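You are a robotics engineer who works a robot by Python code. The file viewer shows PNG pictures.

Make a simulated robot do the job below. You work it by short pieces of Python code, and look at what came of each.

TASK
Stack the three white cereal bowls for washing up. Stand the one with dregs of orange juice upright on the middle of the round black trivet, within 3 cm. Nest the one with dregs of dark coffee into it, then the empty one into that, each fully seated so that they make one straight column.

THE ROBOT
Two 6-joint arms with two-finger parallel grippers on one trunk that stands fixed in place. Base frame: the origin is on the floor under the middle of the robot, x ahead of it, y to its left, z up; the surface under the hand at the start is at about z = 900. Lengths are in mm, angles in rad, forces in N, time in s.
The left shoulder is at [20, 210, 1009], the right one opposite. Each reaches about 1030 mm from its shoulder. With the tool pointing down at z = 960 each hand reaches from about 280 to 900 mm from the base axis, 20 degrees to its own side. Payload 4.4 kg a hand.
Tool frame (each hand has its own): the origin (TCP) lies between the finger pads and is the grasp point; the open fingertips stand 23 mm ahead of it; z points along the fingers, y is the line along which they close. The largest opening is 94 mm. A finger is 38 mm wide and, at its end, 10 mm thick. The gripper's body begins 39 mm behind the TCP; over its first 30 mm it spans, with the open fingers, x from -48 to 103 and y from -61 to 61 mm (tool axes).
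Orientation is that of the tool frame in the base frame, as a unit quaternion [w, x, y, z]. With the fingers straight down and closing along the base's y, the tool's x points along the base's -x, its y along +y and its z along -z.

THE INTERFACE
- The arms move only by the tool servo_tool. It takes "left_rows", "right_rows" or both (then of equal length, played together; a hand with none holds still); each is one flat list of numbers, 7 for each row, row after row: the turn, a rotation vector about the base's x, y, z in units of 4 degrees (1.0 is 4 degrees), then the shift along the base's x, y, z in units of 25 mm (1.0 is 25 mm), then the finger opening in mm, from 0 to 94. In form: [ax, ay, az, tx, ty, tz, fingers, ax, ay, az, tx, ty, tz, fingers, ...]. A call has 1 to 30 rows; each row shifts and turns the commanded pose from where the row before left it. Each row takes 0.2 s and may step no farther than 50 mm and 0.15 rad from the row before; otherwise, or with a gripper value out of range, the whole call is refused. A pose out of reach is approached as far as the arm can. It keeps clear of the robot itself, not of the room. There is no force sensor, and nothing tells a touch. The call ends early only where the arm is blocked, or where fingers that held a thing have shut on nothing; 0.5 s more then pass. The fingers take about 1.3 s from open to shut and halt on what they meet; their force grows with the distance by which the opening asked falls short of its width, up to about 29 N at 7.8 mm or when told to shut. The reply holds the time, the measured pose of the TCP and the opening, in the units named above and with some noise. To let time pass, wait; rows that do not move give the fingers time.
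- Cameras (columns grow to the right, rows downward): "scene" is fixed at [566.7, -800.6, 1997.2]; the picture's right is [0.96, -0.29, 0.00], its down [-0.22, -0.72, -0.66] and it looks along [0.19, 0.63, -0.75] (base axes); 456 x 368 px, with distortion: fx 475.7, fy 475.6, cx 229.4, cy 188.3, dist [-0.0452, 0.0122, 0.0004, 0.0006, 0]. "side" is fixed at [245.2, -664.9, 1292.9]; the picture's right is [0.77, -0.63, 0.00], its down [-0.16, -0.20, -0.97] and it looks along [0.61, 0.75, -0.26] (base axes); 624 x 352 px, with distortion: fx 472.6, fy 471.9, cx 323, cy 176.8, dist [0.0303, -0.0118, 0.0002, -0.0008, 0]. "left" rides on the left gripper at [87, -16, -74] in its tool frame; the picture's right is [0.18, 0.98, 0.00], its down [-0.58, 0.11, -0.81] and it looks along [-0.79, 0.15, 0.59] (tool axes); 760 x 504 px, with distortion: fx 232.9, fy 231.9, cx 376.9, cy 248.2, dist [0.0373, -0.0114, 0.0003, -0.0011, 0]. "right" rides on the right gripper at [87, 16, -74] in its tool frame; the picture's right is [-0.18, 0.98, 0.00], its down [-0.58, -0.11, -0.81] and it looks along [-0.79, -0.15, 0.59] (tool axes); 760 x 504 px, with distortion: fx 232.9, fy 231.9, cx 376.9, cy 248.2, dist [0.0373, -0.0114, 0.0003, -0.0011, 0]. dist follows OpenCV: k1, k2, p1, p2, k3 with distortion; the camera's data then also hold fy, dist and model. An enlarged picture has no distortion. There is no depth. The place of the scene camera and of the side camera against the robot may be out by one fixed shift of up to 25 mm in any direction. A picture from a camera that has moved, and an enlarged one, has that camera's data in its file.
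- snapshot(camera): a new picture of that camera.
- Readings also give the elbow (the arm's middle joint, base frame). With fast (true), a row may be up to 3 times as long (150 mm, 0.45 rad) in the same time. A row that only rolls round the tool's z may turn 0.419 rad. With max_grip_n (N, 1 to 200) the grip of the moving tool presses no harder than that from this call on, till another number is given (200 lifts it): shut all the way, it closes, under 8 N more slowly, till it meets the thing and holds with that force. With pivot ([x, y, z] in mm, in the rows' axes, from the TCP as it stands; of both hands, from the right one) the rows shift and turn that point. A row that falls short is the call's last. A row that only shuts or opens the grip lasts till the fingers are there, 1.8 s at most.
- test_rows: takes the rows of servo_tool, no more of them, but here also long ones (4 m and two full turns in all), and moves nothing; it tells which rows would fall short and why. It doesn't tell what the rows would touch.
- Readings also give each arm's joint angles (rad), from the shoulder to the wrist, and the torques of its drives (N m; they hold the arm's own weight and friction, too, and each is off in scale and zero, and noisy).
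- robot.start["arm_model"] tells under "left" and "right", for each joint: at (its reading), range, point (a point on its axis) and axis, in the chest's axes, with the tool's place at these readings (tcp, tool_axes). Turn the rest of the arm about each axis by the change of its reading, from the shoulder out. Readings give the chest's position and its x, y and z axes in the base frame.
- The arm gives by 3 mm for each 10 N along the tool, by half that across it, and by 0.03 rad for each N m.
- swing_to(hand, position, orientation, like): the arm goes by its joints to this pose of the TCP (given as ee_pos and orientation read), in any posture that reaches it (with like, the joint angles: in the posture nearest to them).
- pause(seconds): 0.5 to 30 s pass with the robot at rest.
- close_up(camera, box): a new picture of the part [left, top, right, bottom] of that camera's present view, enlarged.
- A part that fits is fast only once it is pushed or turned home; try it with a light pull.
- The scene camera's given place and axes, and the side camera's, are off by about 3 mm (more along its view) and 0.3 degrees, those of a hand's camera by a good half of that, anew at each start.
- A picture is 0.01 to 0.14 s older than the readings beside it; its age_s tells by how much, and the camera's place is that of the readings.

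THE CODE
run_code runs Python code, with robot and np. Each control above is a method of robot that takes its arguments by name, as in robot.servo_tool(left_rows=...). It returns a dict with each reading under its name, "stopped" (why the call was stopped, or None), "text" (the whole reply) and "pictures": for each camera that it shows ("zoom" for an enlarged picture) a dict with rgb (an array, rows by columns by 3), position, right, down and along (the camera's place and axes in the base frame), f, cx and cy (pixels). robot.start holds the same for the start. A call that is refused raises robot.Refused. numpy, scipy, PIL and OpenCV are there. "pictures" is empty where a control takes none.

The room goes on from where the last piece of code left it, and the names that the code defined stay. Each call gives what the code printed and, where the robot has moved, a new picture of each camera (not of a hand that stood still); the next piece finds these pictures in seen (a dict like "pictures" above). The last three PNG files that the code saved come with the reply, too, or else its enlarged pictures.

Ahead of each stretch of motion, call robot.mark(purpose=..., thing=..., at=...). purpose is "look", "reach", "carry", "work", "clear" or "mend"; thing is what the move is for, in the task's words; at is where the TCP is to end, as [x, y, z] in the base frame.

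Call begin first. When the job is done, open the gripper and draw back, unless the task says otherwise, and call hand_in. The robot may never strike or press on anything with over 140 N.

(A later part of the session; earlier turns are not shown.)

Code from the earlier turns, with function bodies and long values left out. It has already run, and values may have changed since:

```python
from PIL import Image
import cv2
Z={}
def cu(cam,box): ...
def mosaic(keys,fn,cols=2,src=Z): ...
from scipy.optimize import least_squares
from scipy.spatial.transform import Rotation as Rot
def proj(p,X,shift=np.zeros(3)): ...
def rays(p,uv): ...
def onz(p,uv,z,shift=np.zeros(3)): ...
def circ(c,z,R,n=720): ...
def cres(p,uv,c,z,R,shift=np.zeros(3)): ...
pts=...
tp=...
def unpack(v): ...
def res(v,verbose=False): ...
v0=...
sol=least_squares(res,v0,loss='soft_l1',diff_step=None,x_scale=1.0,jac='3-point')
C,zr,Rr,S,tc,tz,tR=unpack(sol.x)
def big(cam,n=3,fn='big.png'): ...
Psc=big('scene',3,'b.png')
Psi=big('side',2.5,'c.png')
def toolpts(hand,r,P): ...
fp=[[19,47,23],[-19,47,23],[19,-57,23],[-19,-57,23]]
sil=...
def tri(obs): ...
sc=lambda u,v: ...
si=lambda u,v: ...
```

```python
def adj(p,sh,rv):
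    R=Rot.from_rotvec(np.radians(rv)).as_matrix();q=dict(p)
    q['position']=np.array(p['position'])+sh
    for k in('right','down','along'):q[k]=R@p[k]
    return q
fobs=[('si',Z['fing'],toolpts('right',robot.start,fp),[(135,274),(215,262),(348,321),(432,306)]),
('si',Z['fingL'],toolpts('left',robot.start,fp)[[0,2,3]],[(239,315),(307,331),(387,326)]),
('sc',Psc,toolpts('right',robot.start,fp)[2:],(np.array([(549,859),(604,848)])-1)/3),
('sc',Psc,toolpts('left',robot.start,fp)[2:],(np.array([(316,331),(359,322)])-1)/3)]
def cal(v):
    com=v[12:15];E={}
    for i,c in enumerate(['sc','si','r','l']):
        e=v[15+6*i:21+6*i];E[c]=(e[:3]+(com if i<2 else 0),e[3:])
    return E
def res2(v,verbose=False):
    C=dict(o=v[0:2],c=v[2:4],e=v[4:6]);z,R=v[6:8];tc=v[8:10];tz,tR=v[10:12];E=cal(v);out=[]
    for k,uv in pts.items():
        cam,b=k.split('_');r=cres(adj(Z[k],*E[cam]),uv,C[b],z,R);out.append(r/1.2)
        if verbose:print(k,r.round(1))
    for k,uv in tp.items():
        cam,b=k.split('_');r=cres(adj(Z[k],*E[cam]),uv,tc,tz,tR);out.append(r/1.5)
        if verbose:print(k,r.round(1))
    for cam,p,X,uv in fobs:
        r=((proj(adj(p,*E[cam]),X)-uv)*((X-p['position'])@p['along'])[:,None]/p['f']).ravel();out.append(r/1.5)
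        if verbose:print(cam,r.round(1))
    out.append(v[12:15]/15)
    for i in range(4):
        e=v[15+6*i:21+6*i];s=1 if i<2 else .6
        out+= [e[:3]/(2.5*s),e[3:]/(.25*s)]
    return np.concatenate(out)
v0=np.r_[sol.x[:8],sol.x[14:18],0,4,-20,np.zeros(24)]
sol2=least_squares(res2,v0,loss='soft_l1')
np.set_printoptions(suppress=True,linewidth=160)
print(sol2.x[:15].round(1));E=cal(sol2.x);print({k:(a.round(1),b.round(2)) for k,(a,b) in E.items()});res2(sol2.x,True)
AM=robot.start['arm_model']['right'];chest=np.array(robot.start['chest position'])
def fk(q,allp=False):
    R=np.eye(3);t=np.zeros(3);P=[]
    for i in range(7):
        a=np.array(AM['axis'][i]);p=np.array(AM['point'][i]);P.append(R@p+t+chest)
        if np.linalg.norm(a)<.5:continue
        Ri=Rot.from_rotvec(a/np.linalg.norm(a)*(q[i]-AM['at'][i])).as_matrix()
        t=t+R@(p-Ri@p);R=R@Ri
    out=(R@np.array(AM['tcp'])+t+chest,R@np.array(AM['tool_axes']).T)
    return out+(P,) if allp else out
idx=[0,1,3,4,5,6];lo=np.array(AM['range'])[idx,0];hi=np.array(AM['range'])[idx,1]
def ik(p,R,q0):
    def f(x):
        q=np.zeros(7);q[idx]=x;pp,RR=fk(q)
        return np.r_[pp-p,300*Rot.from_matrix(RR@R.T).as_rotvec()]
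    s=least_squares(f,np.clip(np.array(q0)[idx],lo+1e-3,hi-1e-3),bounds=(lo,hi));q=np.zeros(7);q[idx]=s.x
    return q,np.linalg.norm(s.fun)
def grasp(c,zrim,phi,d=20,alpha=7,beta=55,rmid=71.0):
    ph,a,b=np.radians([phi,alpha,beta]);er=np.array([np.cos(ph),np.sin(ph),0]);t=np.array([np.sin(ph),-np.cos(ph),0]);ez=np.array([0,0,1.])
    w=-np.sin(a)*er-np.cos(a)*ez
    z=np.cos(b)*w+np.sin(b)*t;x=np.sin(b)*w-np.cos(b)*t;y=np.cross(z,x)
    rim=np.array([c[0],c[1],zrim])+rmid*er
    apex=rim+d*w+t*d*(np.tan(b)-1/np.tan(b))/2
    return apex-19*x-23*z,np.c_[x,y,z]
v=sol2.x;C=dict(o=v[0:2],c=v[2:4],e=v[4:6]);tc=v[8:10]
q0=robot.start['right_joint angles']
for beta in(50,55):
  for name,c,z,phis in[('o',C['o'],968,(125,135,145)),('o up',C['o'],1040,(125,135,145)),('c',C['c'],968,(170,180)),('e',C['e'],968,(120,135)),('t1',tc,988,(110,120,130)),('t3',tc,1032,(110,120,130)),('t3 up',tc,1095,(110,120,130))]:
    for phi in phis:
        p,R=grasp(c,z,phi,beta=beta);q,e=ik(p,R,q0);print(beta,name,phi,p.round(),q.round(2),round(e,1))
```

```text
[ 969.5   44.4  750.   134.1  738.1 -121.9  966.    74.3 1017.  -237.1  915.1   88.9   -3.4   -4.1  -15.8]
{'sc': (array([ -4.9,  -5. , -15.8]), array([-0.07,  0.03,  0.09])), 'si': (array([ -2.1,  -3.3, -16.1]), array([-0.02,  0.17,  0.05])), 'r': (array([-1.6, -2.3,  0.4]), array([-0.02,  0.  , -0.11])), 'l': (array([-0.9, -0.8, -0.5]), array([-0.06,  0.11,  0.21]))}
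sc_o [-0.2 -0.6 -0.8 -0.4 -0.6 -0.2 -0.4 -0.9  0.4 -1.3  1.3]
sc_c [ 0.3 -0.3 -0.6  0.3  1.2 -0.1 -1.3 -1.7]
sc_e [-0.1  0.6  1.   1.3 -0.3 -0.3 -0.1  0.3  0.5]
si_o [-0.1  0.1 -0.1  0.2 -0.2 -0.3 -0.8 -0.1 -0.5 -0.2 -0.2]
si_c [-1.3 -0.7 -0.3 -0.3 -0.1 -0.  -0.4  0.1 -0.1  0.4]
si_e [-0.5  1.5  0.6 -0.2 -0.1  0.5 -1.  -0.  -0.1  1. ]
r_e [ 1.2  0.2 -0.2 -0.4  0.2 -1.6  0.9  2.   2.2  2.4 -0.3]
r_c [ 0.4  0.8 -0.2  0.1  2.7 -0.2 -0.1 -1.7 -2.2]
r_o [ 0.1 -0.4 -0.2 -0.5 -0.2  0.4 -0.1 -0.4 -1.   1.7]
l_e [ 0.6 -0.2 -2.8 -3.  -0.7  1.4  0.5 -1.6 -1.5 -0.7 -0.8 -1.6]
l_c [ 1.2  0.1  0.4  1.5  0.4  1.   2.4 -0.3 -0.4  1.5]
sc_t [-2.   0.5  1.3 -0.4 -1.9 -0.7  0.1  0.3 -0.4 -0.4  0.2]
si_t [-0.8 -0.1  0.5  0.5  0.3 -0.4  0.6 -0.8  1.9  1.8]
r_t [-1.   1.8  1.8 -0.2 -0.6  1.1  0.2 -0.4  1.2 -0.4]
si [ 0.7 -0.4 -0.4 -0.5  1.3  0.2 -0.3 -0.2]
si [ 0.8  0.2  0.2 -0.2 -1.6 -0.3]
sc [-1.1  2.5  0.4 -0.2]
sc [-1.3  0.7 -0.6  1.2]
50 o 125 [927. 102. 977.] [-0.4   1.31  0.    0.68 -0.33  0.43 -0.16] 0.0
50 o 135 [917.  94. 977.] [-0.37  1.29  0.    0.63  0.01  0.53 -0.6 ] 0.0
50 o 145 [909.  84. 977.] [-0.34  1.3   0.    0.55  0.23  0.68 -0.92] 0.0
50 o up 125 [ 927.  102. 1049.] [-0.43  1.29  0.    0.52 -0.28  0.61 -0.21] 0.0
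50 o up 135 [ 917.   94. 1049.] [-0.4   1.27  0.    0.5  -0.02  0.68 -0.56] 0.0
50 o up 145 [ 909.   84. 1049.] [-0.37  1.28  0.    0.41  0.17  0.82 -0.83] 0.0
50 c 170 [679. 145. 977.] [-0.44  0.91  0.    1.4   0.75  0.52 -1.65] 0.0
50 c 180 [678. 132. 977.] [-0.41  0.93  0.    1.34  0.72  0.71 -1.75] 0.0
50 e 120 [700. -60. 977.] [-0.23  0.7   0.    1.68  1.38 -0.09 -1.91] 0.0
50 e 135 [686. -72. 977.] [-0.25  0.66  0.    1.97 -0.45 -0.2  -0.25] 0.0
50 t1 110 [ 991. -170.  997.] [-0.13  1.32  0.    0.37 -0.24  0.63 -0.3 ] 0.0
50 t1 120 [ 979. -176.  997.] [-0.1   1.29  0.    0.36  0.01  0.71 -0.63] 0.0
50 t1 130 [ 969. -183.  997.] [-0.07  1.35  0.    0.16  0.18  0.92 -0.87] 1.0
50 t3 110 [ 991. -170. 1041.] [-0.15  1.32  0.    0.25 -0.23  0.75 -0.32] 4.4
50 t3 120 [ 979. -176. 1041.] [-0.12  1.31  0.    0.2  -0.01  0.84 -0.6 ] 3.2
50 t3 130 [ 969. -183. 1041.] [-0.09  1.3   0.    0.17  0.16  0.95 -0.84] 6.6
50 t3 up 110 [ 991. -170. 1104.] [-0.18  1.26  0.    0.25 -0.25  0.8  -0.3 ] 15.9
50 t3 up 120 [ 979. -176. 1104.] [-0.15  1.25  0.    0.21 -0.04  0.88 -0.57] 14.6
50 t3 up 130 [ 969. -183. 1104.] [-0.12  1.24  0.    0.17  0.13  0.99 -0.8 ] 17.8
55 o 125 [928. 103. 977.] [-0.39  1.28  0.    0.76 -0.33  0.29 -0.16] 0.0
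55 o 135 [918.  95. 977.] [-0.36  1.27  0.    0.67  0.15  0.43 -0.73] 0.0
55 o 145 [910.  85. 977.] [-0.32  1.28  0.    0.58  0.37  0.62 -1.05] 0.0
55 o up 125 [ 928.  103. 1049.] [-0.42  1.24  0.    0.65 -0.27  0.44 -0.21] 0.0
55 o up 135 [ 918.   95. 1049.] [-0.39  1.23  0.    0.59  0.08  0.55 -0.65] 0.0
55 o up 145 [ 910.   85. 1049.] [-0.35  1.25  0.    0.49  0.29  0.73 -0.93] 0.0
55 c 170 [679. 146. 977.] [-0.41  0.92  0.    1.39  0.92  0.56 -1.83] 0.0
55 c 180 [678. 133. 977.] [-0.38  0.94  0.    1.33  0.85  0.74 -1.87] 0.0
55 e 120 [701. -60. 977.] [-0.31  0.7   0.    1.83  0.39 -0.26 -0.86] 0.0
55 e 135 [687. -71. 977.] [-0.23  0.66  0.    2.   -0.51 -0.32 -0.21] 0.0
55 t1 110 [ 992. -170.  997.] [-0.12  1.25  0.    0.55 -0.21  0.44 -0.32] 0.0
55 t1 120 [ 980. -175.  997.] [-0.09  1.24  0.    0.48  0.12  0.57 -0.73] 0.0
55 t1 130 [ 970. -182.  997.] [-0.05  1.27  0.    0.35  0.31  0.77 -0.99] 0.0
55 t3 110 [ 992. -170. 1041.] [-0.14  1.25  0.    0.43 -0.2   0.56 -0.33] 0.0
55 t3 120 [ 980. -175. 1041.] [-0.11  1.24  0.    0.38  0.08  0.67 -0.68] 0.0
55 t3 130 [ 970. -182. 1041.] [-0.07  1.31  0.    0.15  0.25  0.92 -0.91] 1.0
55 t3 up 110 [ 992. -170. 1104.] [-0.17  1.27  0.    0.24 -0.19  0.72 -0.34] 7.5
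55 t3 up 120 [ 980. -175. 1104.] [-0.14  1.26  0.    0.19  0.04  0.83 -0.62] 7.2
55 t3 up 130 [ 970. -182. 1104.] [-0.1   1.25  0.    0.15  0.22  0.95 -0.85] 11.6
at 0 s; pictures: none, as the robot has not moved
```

```python
from scipy.interpolate import PchipInterpolator, CubicSpline
from scipy.spatial.transform import Slerp
def q2R(q): return Rot.from_quat([q[1],q[2],q[3],q[0]]).as_matrix()
cmd=dict(p=np.array([625.6,-286.3,1191.2]),R=q2R(robot.start['right_orientation']),g=94.,q=np.array(robot.start['right_joint angles']))
def bez(P,s):
    P=[np.array(p,float) for p in P]
    while len(P)>1:P=[(1-s)*a+s*b for a,b in zip(P[:-1],P[1:])]
    return P[0]
def ease(n,ramp=0.3):
    t=(np.arange(n)+.5)/n;v=np.minimum(1,np.minimum(t,1-t)/ramp);v=np.sin(v*np.pi/2);return np.cumsum(v)/v.sum()
def plan(ctrl,R1,g1,n,rwin=(0,1),gwin=(0,1),ramp=0.3,st=None):
    st=st or cmd
    P=[st['p']]+list(ctrl);ss=np.linspace(0,1,400);X=np.array([bez(P,s) for s in ss]);L=np.r_[0,np.cumsum(np.linalg.norm(np.diff(X,axis=0),axis=1))]+ss*1e-6
    rv=Rot.from_matrix(R1@st['R'].T).as_rotvec();out=[]
    for u in ease(n,ramp):
        s=np.interp(u*L[-1],L,ss);w=lambda win:np.clip((u-win[0])/(win[1]-win[0]),0,1)
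        out.append(dict(p=bez(P,s),R=Rot.from_rotvec(rv*w(rwin)).as_matrix()@st['R'],g=st['g']+(g1-st['g'])*w(gwin)))
    return out
def torows(path):
    pr=cmd;rows=[]
    for w in path:
        rows+=list(np.degrees(Rot.from_matrix(w['R']@pr['R'].T).as_rotvec())/4)+list((w['p']-pr['p'])/25)+[w['g']];pr=w
    return [round(float(x),4) for x in rows]
def check(path):
    q=cmd['q'];pr=cmd
    for w in path:
        q,e=ik(w['p'],w['R'],q);print(w['p'].round(),round(w['g']),'step',round(np.linalg.norm(w['p']-pr['p'])),round(Rot.from_matrix(w['R']@pr['R'].T).magnitude(),2),q.round(2),round(e,1),'cam',(w['p']+w['R']@[103,16,-67]).round());pr=w
    print(robot.test_rows(right_rows=torows(path))['text'])
def go(path,**kw):
    global last
    last=robot.servo_tool(right_rows=torows(path),**kw)
    cmd.update(path[-1]);cmd['q']=np.array(last['right_joint angles'])
    print('stopped',last['stopped'],'t',last['time_s'],'pos',last['right_ee_pos'],'cmd',cmd['p'].round(1),'rot err deg',np.degrees(Rot.from_matrix(q2R(last['right_orientation'])@cmd['R'].T).as_rotvec()).round(2),'grip',last['right_grip_width'],'q',last['right_joint angles'],'tau',last['right_joint torques'])
    return last
BETA=57
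pg,Rg=grasp(C['o'],966.5,138,beta=BETA)
pre=pg+[0,0,42]
path=plan([pre+[-60,-70,110],pre],Rg,44,17,rwin=(0,0.95),gwin=(0.2,0.9))
check(path)
```

```text
[ 629. -282. 1190.] 94 step 6 0.02 [-0.2   0.43  0.    1.43 -0.35  1.35  0.28] 0.0 cam [ 525. -267. 1256.]
[ 639. -268. 1187.] 94 step 17 0.05 [-0.21  0.45  0.    1.43 -0.35  1.31  0.26] 0.0 cam [ 533. -257. 1250.]
[ 655. -247. 1183.] 94 step 27 0.07 [-0.23  0.47  0.    1.42 -0.35  1.24  0.24] 0.0 cam [ 545. -242. 1239.]
[ 675. -220. 1176.] 94 step 34 0.09 [-0.26  0.5   0.    1.41 -0.34  1.16  0.21] 0.0 cam [ 561. -222. 1225.]
[ 698. -190. 1168.] 91 step 38 0.1 [-0.28  0.54  0.    1.39 -0.34  1.07  0.18] 0.0 cam [ 581. -201. 1208.]
[ 720. -160. 1160.] 86 step 39 0.1 [-0.3   0.58  0.    1.37 -0.33  0.98  0.13] 0.0 cam [ 602. -179. 1190.]
[ 743. -130. 1151.] 81 step 39 0.1 [-0.32  0.63  0.    1.34 -0.32  0.88  0.08] 0.0 cam [ 624. -158. 1171.]
[ 766. -100. 1141.] 75 step 39 0.1 [-0.33  0.68  0.    1.31 -0.3   0.79  0.02] 0.0 cam [ 648. -136. 1151.]
[ 788.  -70. 1130.] 70 step 39 0.1 [-0.35  0.73  0.    1.27 -0.28  0.71 -0.05] 0.0 cam [ 672. -114. 1130.]
[ 810.  -41. 1117.] 65 step 39 0.1 [-0.36  0.79  0.    1.21 -0.23  0.63 -0.14] 0.0 cam [ 698.  -92. 1108.]
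[ 832.  -12. 1103.] 59 step 39 0.1 [-0.36  0.86  0.    1.14 -0.17  0.56 -0.25] 0.0 cam [ 725.  -71. 1084.]
[ 854.   15. 1088.] 54 step 39 0.1 [-0.37  0.94  0.    1.05 -0.08  0.51 -0.4 ] 0.0 cam [ 752.  -49. 1058.]
[ 875.   42. 1070.] 49 step 38 0.1 [-0.37  1.02  0.    0.94  0.04  0.48 -0.57] 0.0 cam [ 780.  -28. 1031.]
[ 893.   64. 1051.] 44 step 34 0.09 [-0.36  1.1   0.    0.82  0.17  0.48 -0.74] 0.0 cam [ 805.  -10. 1005.]
[ 906.   80. 1034.] 44 step 27 0.07 [-0.36  1.17  0.    0.72  0.27  0.49 -0.86] 0.0 cam [823.   3. 982.]
[ 913.   90. 1021.] 44 step 17 0.0 [-0.36  1.22  0.    0.65  0.25  0.5  -0.85] 0.0 cam [831.  13. 970.]
[ 916.   93. 1017.] 44 step 6 0.0 [-0.36  1.24  0.    0.62  0.25  0.51 -0.84] 0.0 cam [834.  16. 965.]
every row is in reach
at 0 s; pictures: scene, side
```

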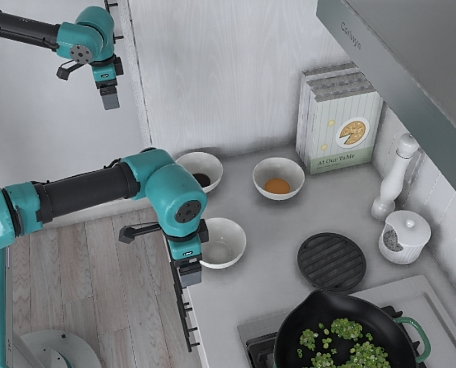

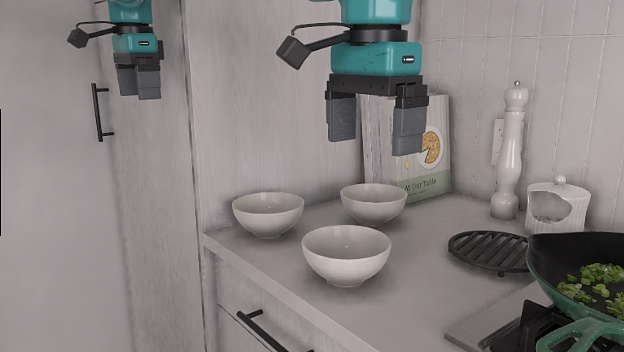

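```python
zc=adj(cu('side',[260,10,380,78]),*E['si']);zs=adj(cu('scene',[105,205,181,266]),*E['sc'])
def draw(p,X,col=(255,0,0),im=None,r=2):
    im=p['rgb'].copy() if im is None else im
    for u in proj(p,X):
        if np.all(np.abs(u)<5000):cv2.circle(im,(int(round(u[0])),int(round(u[1]))),r,col,-1)
    return im
G=[[x,16,z] for x in(87,100,110,120,130) for z in(-60,-74,-90,-100,-110)]
X=toolpts('right',robot.start,G)
mosaic([0,1],'a.png',src=[draw(zc,X),draw(zs,X)])
print((pg+np.array(G)@Rg.T)[:,2].reshape(5,5).round())
```

```text
[[933. 941. 949. 955. 960.]
 [922. 930. 938. 944. 949.]
 [914. 921. 930. 935. 941.]
 [905. 913. 922. 927. 933.]
 [897. 905. 913. 919. 924.]]
at 0 s; pictures: a.png
```

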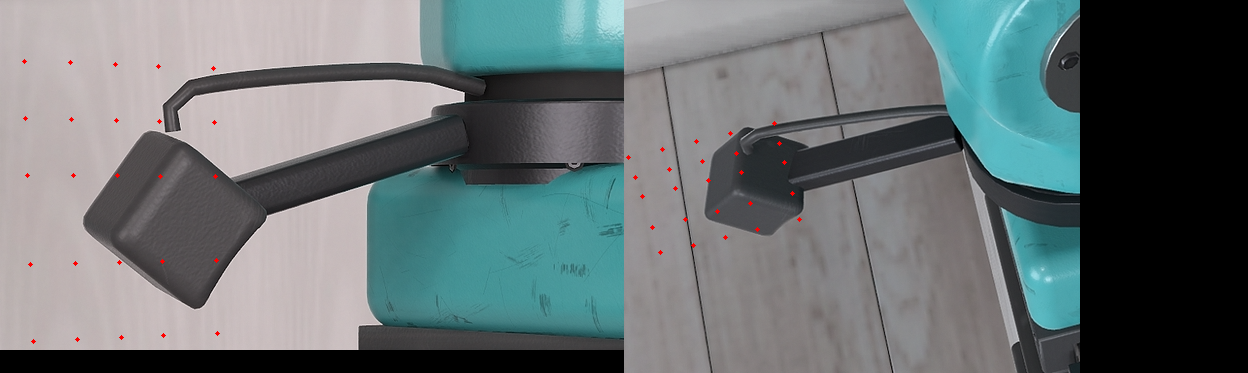

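```python
robot.mark(purpose='reach',thing='bowl with dregs of orange juice',at=[round(float(x),1) for x in pg])
go(path);
```

```text
stopped None t 3.8 pos [916.0, 93.1, 1015.7] cmd [ 916.    92.5 1016.9] rot err deg [-0.14 -0.05 -0.15] grip 43.8 q [-0.36, 1.237, 0.0, 0.632, 0.25, 0.503, -0.845] tau [-13.23, -38.21, -0.86, -13.0, -0.7, -0.58, 0.48]
at 4 s; pictures: scene, right, side
```

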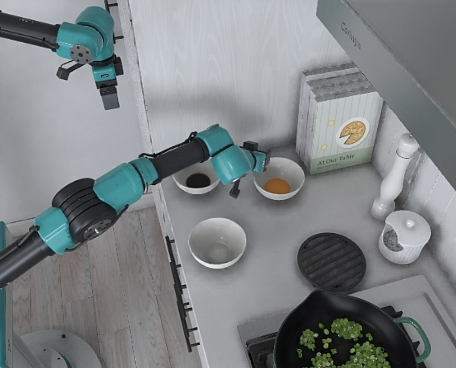

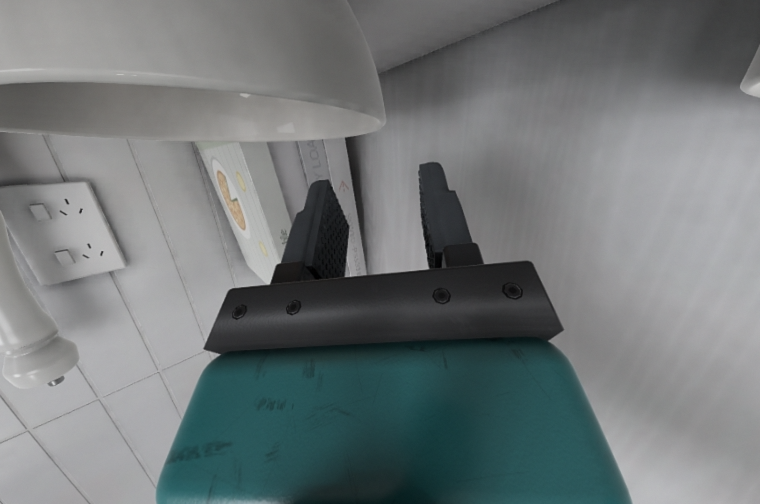

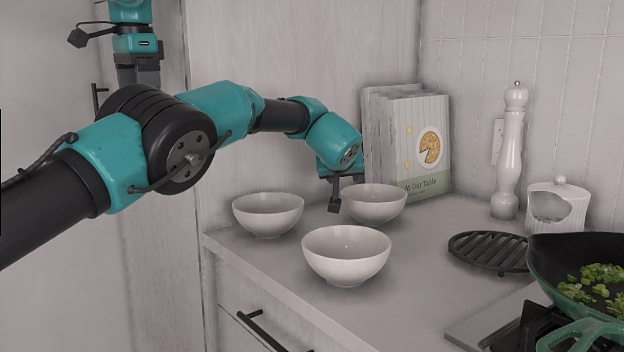

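```python
def up(p,n):
    q=dict(p);q['rgb']=cv2.resize(p['rgb'],None,fx=n,fy=n,interpolation=cv2.INTER_CUBIC)
    q['f']=p['f']*n;q['cx']=(p['cx']+.5)*n-.5;q['cy']=(p['cy']+.5)*n-.5
    if 'fy' in p:q['fy']=p['fy']*n
    return q
def fingerpts(r):
    g=r['right_grip_width']/2
    return toolpts('right',r,[[x,s*y,23] for x in(19,-19) for s in(1,-1) for y in(g,g+10)])
ph=seen['right'];print(ph['position'],toolpts('right',last,[87,16,-74]))
H1=up(ph,2)
im=draw(H1,circ(C['o'],966,74.3,120),r=1);im=draw(H1,fingerpts(last),(0,255,0),im)
Image.fromarray(im[:600,:1100]).save('a.png')
Z['sc_c2']=cu('scene',[160,142,236,203]);Z['sc_e2']=cu('scene',[180,212,256,273])
mosaic([0,1],'b.png',src=[draw(adj(Z['sc_c2'],*E['sc']),circ(C['c'],966,74.3,60),r=1),draw(adj(Z['sc_e2'],*E['sc']),circ(C['e'],966,74.3,60),r=1)])
```

```text
[834.1  17.9 982.9] [833.76309761  19.85909396 981.43833676]
at 4 s; pictures: a.png, b.png
```

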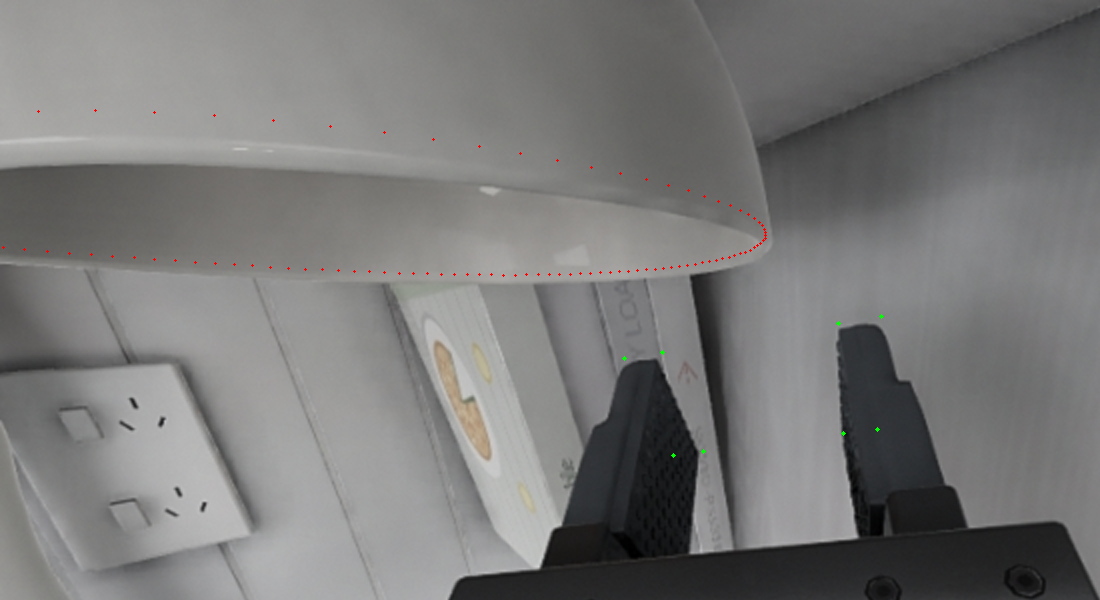

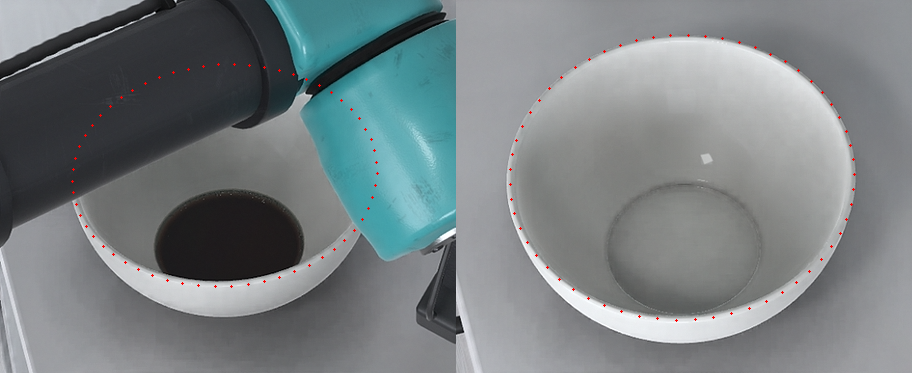

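```python
uv=[(0,265),(250,278),(500,283),(690,274),(750,259),(0,169),(150,164),(350,172),(560,194),(700,222)]
for i in range(4):
    r=robot.snapshot(camera='right');p=up(r['pictures']['right'],2)
    s=least_squares(lambda v:cres(p,uv,v[:2],v[2],72.3),[*C['o'],969]);print(p['position'],r.get('right_ee_pos'),s.x.round(1),s.fun.round(1))
zz=cu('right',[280,60,470,186])
Image.fromarray(zz['rgb']).save('a.png')
```

```text
[834.1  17.9 982.9] None [969.4  45.1 969.1] [-0.6 -0.3  0.2  0.1  0.4  0.4  0.2 -0.3 -0.6 -0.1]
[834.1  17.9 982.9] None [969.4  45.1 969.1] [-0.6 -0.3  0.2  0.1  0.4  0.4  0.2 -0.3 -0.6 -0.1]
[834.1  17.9 982.9] None [969.4  45.1 969.1] [-0.6 -0.3  0.2  0.1  0.4  0.4  0.2 -0.3 -0.6 -0.1]
[834.1  17.9 982.9] None [969.4  45.1 969.1] [-0.6 -0.3  0.2  0.1  0.4  0.4  0.2 -0.3 -0.6 -0.1]
at 4 s; pictures: a.png
```

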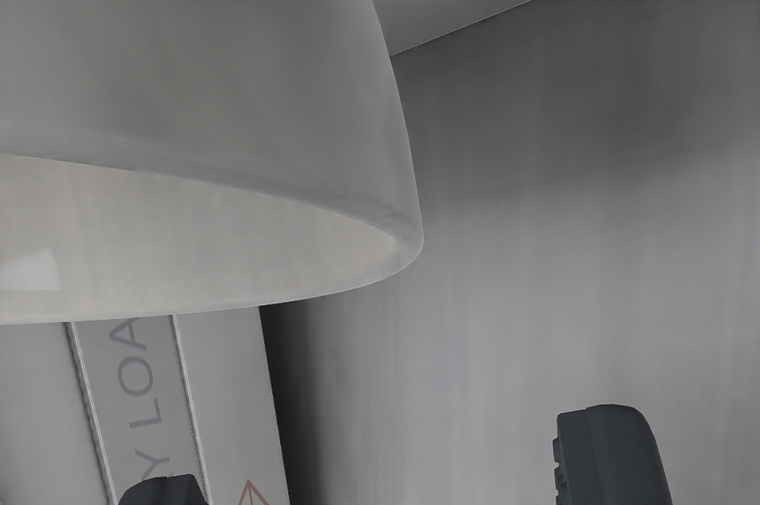

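```python
C['o']=np.array([969.4,45.3]);ZR=968.3
pg,Rg=grasp(C['o'],ZR,138,d=21,beta=BETA,rmid=70.8)
robot.mark(purpose='reach',thing='bowl with dregs of orange juice',at=[round(float(x),1) for x in pg])
path=plan([pg],Rg,28,5,ramp=0.4)
path.append(dict(path[-1],g=0.))
go(path);
```

```text
stopped None t 5.8 pos [916.9, 93.1, 976.2] cmd [916.4  93.6 975.7] rot err deg [-0.21 -0.53 -0.12] grip 7.7 q [-0.344, 1.265, 0.0, 0.668, 0.297, 0.442, -0.913] tau [-13.4, -36.28, -0.75, -11.74, -0.36, -0.12, 0.65]
at 6 s; pictures: scene, right, side
```

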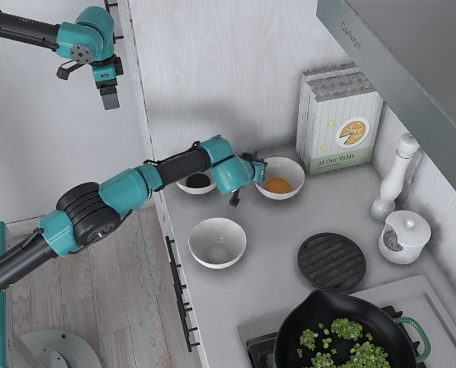

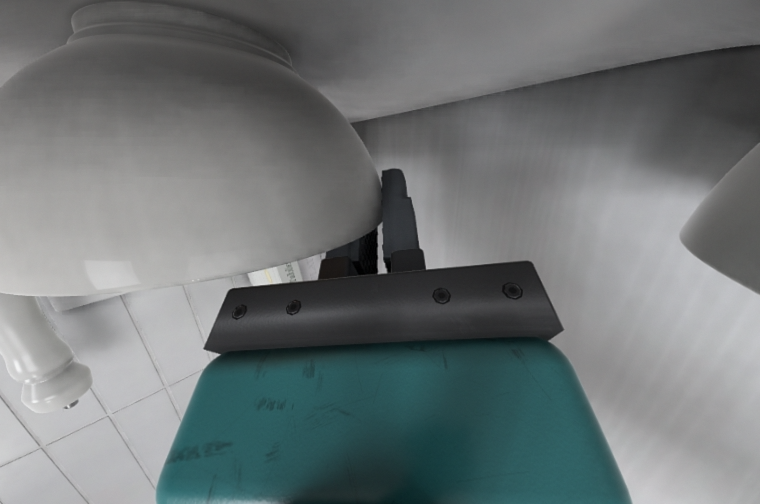

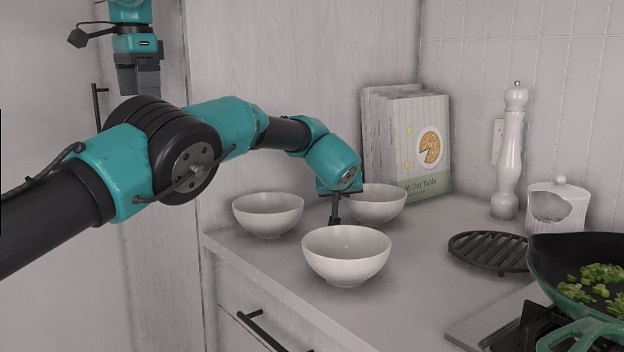

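```python
G0=dict(seen);r0=last
robot.mark(purpose='carry',thing='bowl with dregs of orange juice',at=[round(float(x),1) for x in grasp([1013,-236],ZR+18,118,d=21,beta=BETA)[0]])
path=plan([pg+[0,0,25],pg+[0,-8,42]],Rg,0,6,ramp=0.5)
go(path);
a=cu('side',[322,150,436,214]);b=cu('scene',[240,138,316,199])
mosaic([0,1],'a.png',src=[a,b])
```

```text
stopped None t 7.3 pos [914.7, 85.9, 1017.2] cmd [ 916.4   85.6 1017.7] rot err deg [ 0.38  0.29 -0.05] grip 6.7 q [-0.353, 1.225, 0.0, 0.648, 0.267, 0.508, -0.86] tau [-14.57, -40.28, -0.86, -15.2, -0.95, -0.93, 0.26]
at 7 s; pictures: scene, right, side, a.png
```

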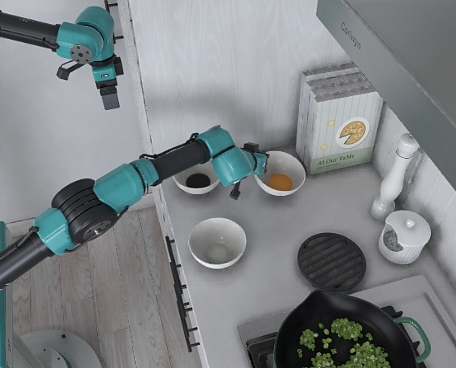

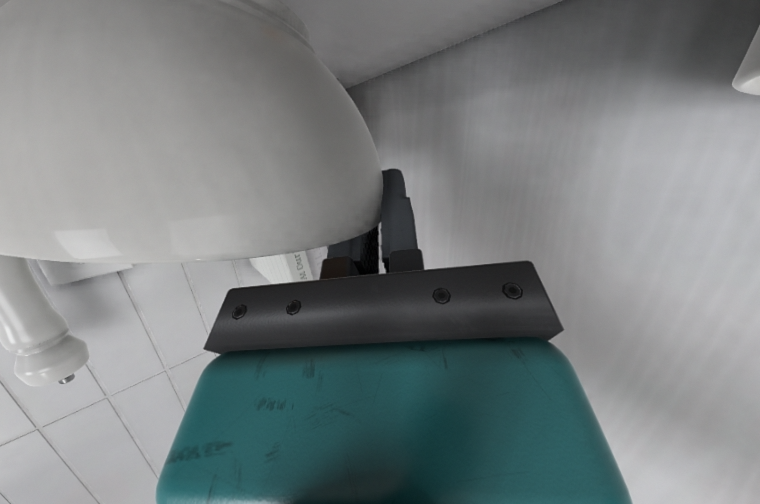

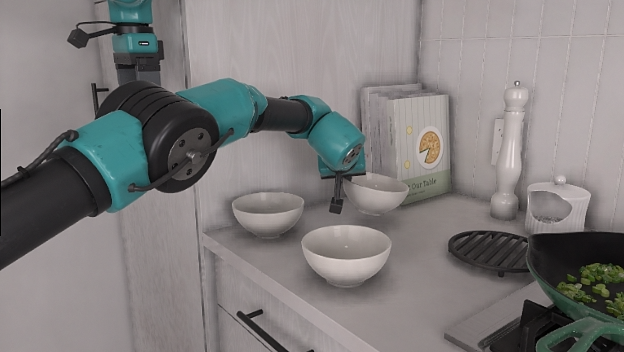

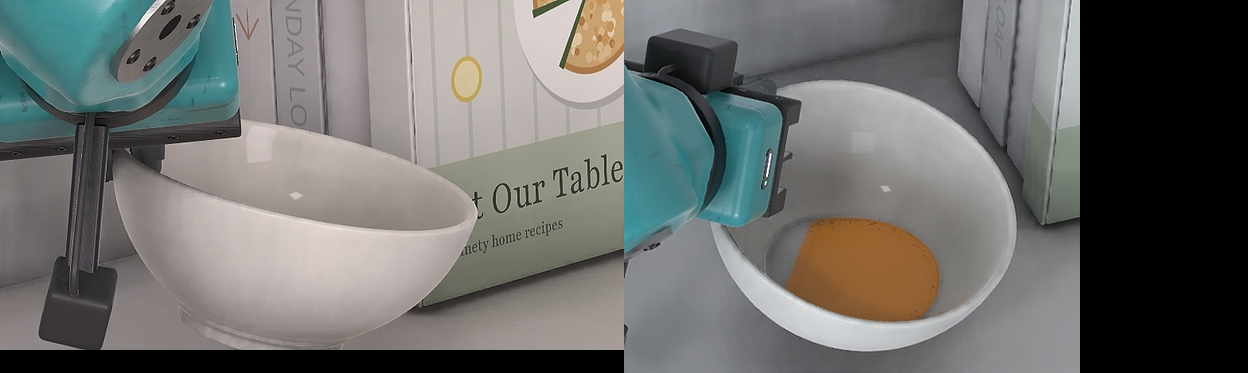

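```python
def bowlR(t): return Rot.from_rotvec(np.radians([t[0],t[1],0])).as_matrix()
def bcirc(v,dz,R,n=360): return circ([0,0],dz,R,n)@bowlR(v[3:5]).T+v[:3]
def cres3(p,uv,X):
    P=proj(p,X);out=[];dz=(X-p['position'])@p['along']
    for q in np.array(uv,float):
        i=np.argmin(((P-q)**2).sum(1)); t=P[(i+1)%len(P)]-P[i-1]; t/=np.linalg.norm(t)
        out.append((q-P[i])@np.array([t[1],-t[0]])*dz[i]/p['f'])
    return np.array(out)
prof=PchipInterpolator([-62,-58,-53,-48,-43,-38,-33,-28,-23,-18,-13,-2],[34.5,40.3,47,52.8,57.3,61.4,64.7,67.5,69.7,71.4,72.7,74.3])
def silres(p,uv,v):
    R=bowlR(v[3:5]);o=(p['position']-v[:3])@R;D=rays(p,uv)@R;out=[]
    for d in D:
        d=d/np.linalg.norm(d);s0=-(o-[0,0,-30])@d;X=o+d*np.linspace(s0-90,s0+90,721)[:,None]
        z=np.clip(X[:,2],-62,-2);sl=prof(z,1)
        f=(np.hypot(X[:,0],X[:,1])-prof(z)-sl*(X[:,2]-z))/np.sqrt(1+sl**2);out.append(f.min())
    return np.array(out)
def fitb(obs,v0,verbose=True):
    def f(v):
        o=[]
        for kind,p,uv in obs:
            if kind=='sil':o.append(silres(p,uv,v))
            else:
                dz,R={'rim':(-1.5,74.2),'top':(-.3,72.8),'foot':(-68.3,34.3)}[kind];o.append(cres3(p,uv,bcirc(v,dz,R)))
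        return np.concatenate(o)
    s=least_squares(f,v0,loss='soft_l1',diff_step=None)
    if verbose:print(s.x.round(1),'res',s.fun.round(1))
    return s.x
def drawb(p,v,im=None,col=(255,0,0)):
    im=draw(p,bcirc(v,-1.5,74.2,90),col,im,1);return draw(p,bcirc(v,-68.3,34.3,45),col,im,1)
A=adj(a,*E['si']);B=adj(b,*E['sc']);H=seen['right']
obsH0=[('top',G0['right'],[(20,295),(100,294),(200,283),(280,266),(345,246)]),('sil',G0['right'],[(0,88),(35,60),(320,92),(352,127),(372,160)]),('foot',G0['right'],[(72,14),(120,1),(190,9),(250,29),(284,50)])]
print('on counter');fitb(obsH0,[*C['o'],968,0,0])
obsH=[('top',H,[(20,258),(100,263),(200,261),(280,253),(345,241)]),('sil',H,[(270,18),(318,57),(350,97),(372,140)])]
obsF=[('rim',A,[(250,120),(340,139),(420,166),(476,210),(400,234),(300,224),(200,198),(140,170)]),('rim',B,[(180,81),(260,89),(330,122),(375,170),(392,225),(370,285),(300,320),(220,321),(150,290),(100,245)])]
print('hand');vh=fitb(obsH,[965,37,1000,5,5]);print('fixed');fitb(obsF,[965,37,1000,5,5]);print('all');vb=fitb(obsH+obsF,vh)
mosaic([0,1,2],'a.png',src=[drawb(A,vb),drawb(B,vb),drawb(H,vb)])
```

```text
on counter
[969.6  47.7 969.9   0.2   0.3] res [ 0.  -0.2  0.1 -0.   0.2 -0.2  0.1  0.6  0.1 -0.2 -0.  -0.1 -0.   0.2  0.3]
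hand
[ 959.9   32.5 1001.     9.1    2.7] res [-0.5  0.1  0.4  0.2 -0.2 -0.7  0.8  0.4 -0.4]
fixed
[968.4  37.4 995.    6.4   7.3] res [-0.2  0.5  0.4 -0.4  0.  -0.  -0.   0.3 -1.3  0.4  0.1 -0.4 -0.8 -0.3  1.4 -0.1 -0.3 -2.2]
all
[966.7  35.9 996.7   6.7   7.8] res [ 0.1  0.4  0.6  0.7  1.4 -2.4  0.1  0.2  0.2  0.8  1.1  0.7 -0.5 -0.8 -1.2 -1.4 -1.1 -1.   0.  -0.8 -1.6 -1.8 -0.7  1.7  0.4  0.3 -1.5]
at 7 s; pictures: a.png
```

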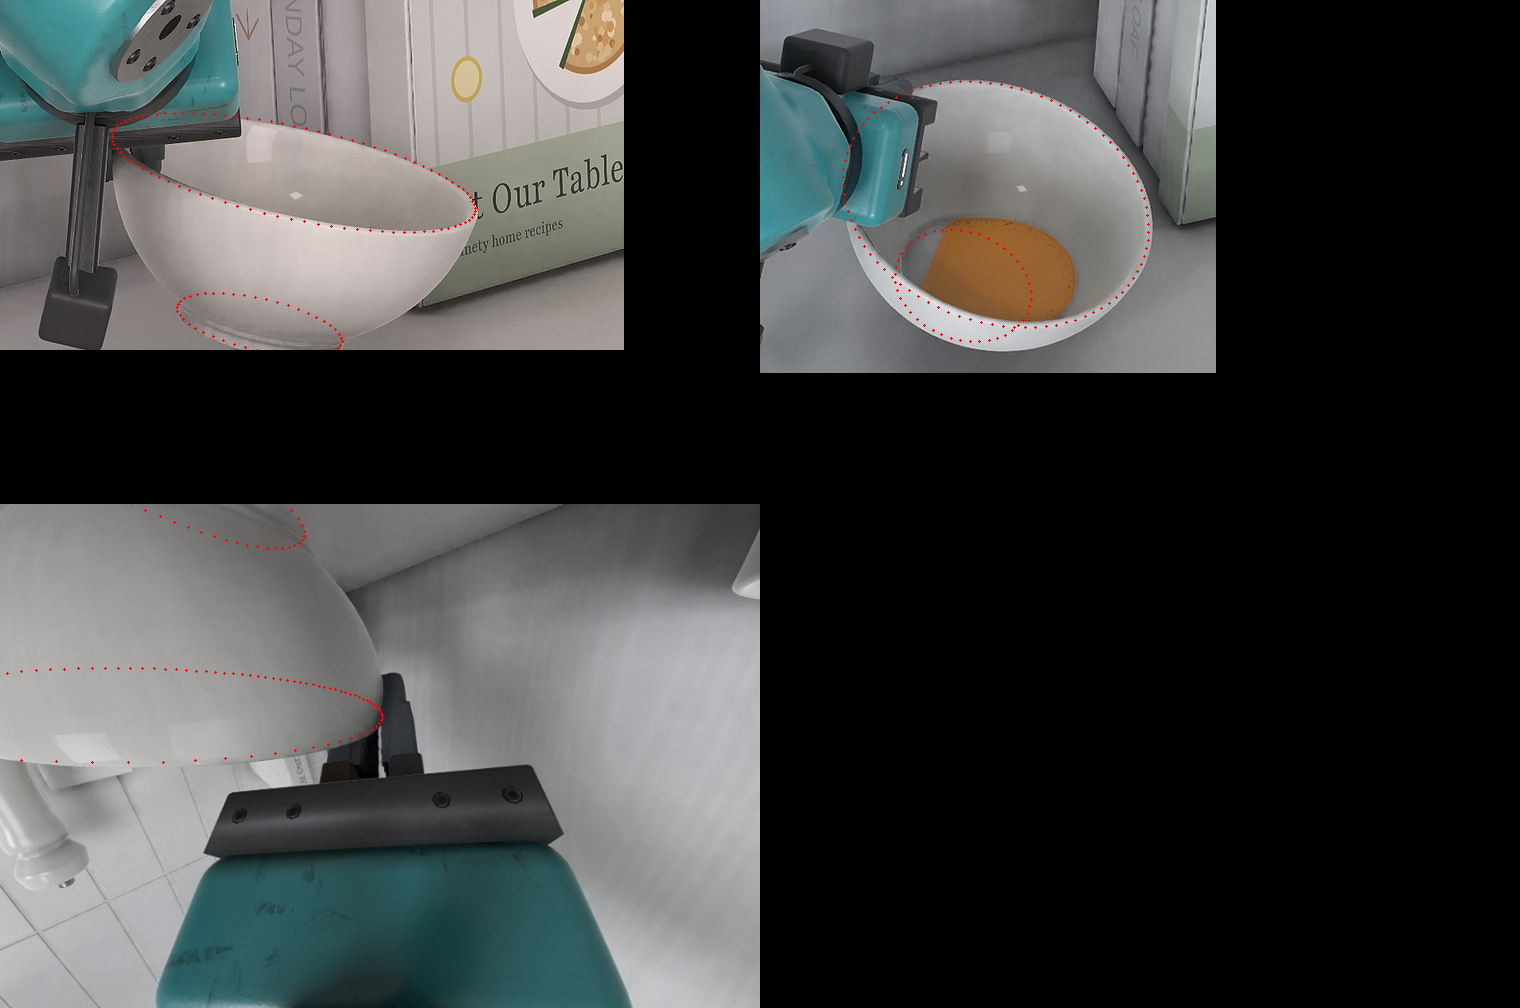

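```python
def place_pose(v,target,dyaw,st=None):
    st=st or cmd
    D=Rot.from_euler('z',dyaw,degrees=True).as_matrix()@bowlR(v[3:5]).T
    return np.array(target)+D@(st['p']-v[:3]),D@st['R']
vb=np.array([968.2,37.4,995.3,6.5,7.3])
pp,Rp=place_pose(vb,[1014,-237,1001],-18)
path=plan([cmd['p']+[15,-50,12],pp+[-5,40,22],pp],Rp,0,14,rwin=(0,0.8),ramp=0.4)
check(path)
```

```text
[ 917.   82. 1018.] 0 step 4 0.01 [-0.35  1.23  0.    0.64  0.25  0.51 -0.86] 0.0 cam [835.   6. 967.]
[ 920.   72. 1020.] 0 step 11 0.02 [-0.34  1.22  0.    0.65  0.24  0.5  -0.84] 0.0 cam [837.  -4. 969.]
[ 925.   55. 1023.] 0 step 17 0.03 [-0.33  1.2   0.    0.67  0.21  0.48 -0.83] 0.0 cam [840. -19. 971.]
[ 931.   33. 1025.] 0 step 22 0.04 [-0.31  1.19  0.    0.69  0.17  0.45 -0.8 ] 0.0 cam [844. -38. 973.]
[ 937.    9. 1026.] 0 step 26 0.04 [-0.29  1.17  0.    0.71  0.12  0.42 -0.77] 0.0 cam [848. -61. 975.]
[ 944.  -17. 1027.] 0 step 27 0.04 [-0.27  1.16  0.    0.73  0.07  0.4  -0.74] 0.0 cam [853. -84. 976.]
[ 950.  -44. 1027.] 0 step 27 0.04 [-0.25  1.15  0.    0.75  0.02  0.37 -0.7 ] 0.0 cam [ 857. -108.  976.]
[ 956.  -70. 1027.] 0 step 27 0.04 [-0.22  1.14  0.    0.77 -0.05  0.34 -0.65] 0.0 cam [ 862. -131.  975.]
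[ 963.  -96. 1025.] 0 step 27 0.04 [-0.2   1.13  0.    0.78 -0.12  0.31 -0.59] 0.0 cam [ 866. -154.  973.]
[ 968. -121. 1023.] 0 step 26 0.04 [-0.18  1.13  0.    0.79 -0.19  0.28 -0.53] 0.0 cam [ 871. -176.  971.]
[ 973. -143. 1020.] 0 step 22 0.0 [-0.15  1.14  0.    0.74 -0.11  0.32 -0.63] 0.0 cam [ 875. -198.  968.]
[ 976. -159. 1016.] 0 step 17 0.0 [-0.13  1.15  0.    0.7  -0.05  0.35 -0.7 ] 0.0 cam [ 878. -215.  964.]
[ 978. -169. 1013.] 0 step 11 0.0 [-0.12  1.16  0.    0.68 -0.02  0.36 -0.74] 0.0 cam [ 880. -225.  960.]
[ 978. -173. 1011.] 0 step 4 0.0 [-0.11  1.16  0.    0.67 -0.01  0.37 -0.75] 0.0 cam [ 881. -228.  959.]
every row is in reach
at 7 s; pictures: scene, side
```

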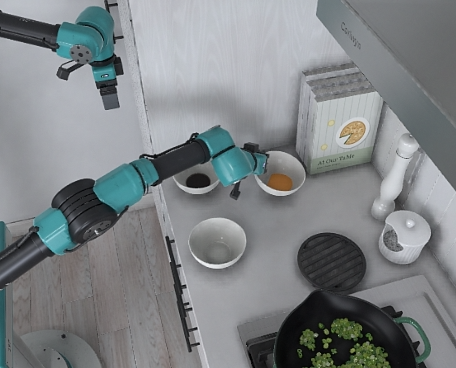

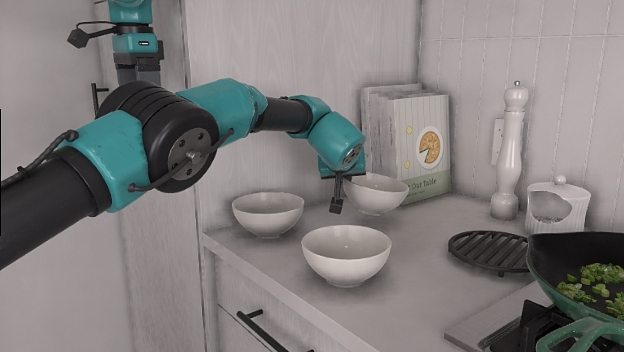

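```python
robot.mark(purpose='carry',thing='bowl with dregs of orange juice',at=[round(float(x),1) for x in pp-[0,0,16]])
go(path);
a=cu('side',[425,190,565,290]);b=cu('scene',[286,205,386,300])
A=adj(a,*E['si']);B=adj(b,*E['sc']);H=seen['right']
vt=np.array([1014,-237,1001,0,0.])
mosaic([0,1,2,3],'a.png',src=[A,B,drawb(A,vt),drawb(B,vt)])
```

```text
stopped None t 10.5 pos [976.8, -172.4, 1009.7] cmd [ 978.2 -172.8 1011.1] rot err deg [-0.02 -0.03 -0.06] grip 6.7 q [-0.112, 1.152, 0.0, 0.691, -0.01, 0.354, -0.745] tau [-15.33, -41.01, -0.79, -14.71, -1.43, -1.15, 0.29]
at 10 s; pictures: scene, right, side, a.png
```

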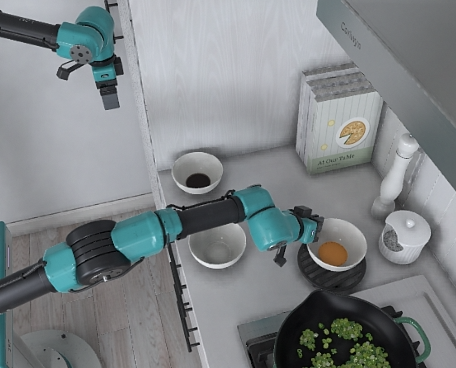

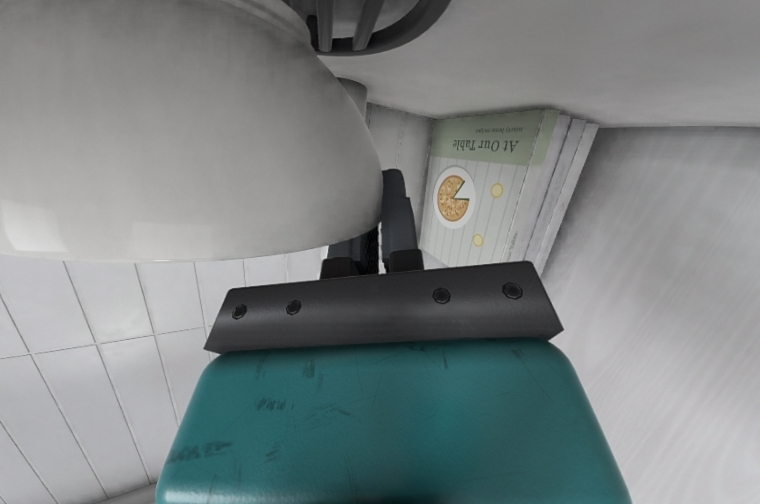

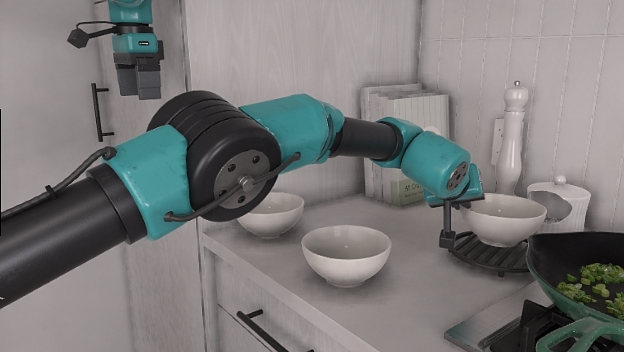

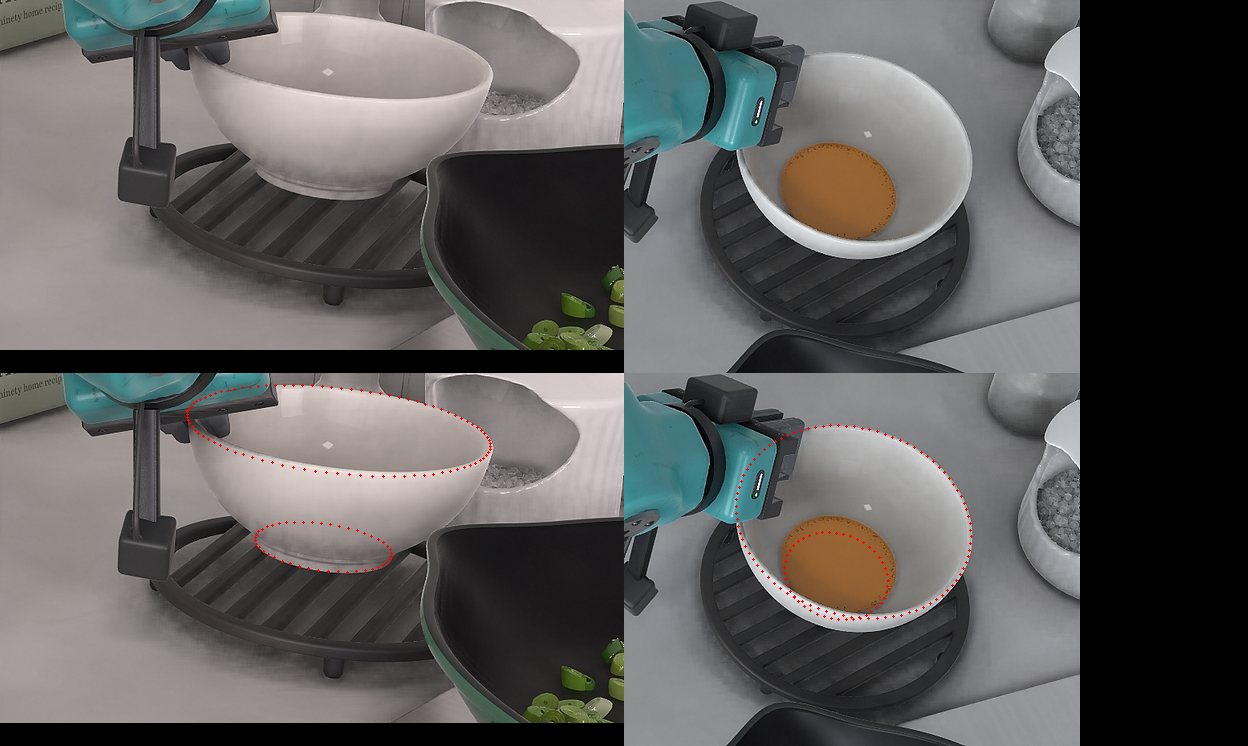

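```python
T1=adj(Z['sc_t'],*E['sc']);T2=adj(Z['si_t'],*E['si']);T3=adj(Z['r_t'],*E['r'])
Image.fromarray(up(T1,3)['rgb'][:750]).save('a.png');Image.fromarray(up(T2,3)['rgb'][100:950,:1500]).save('b.png')
```

```text
at 10 s; pictures: a.png, b.png
```

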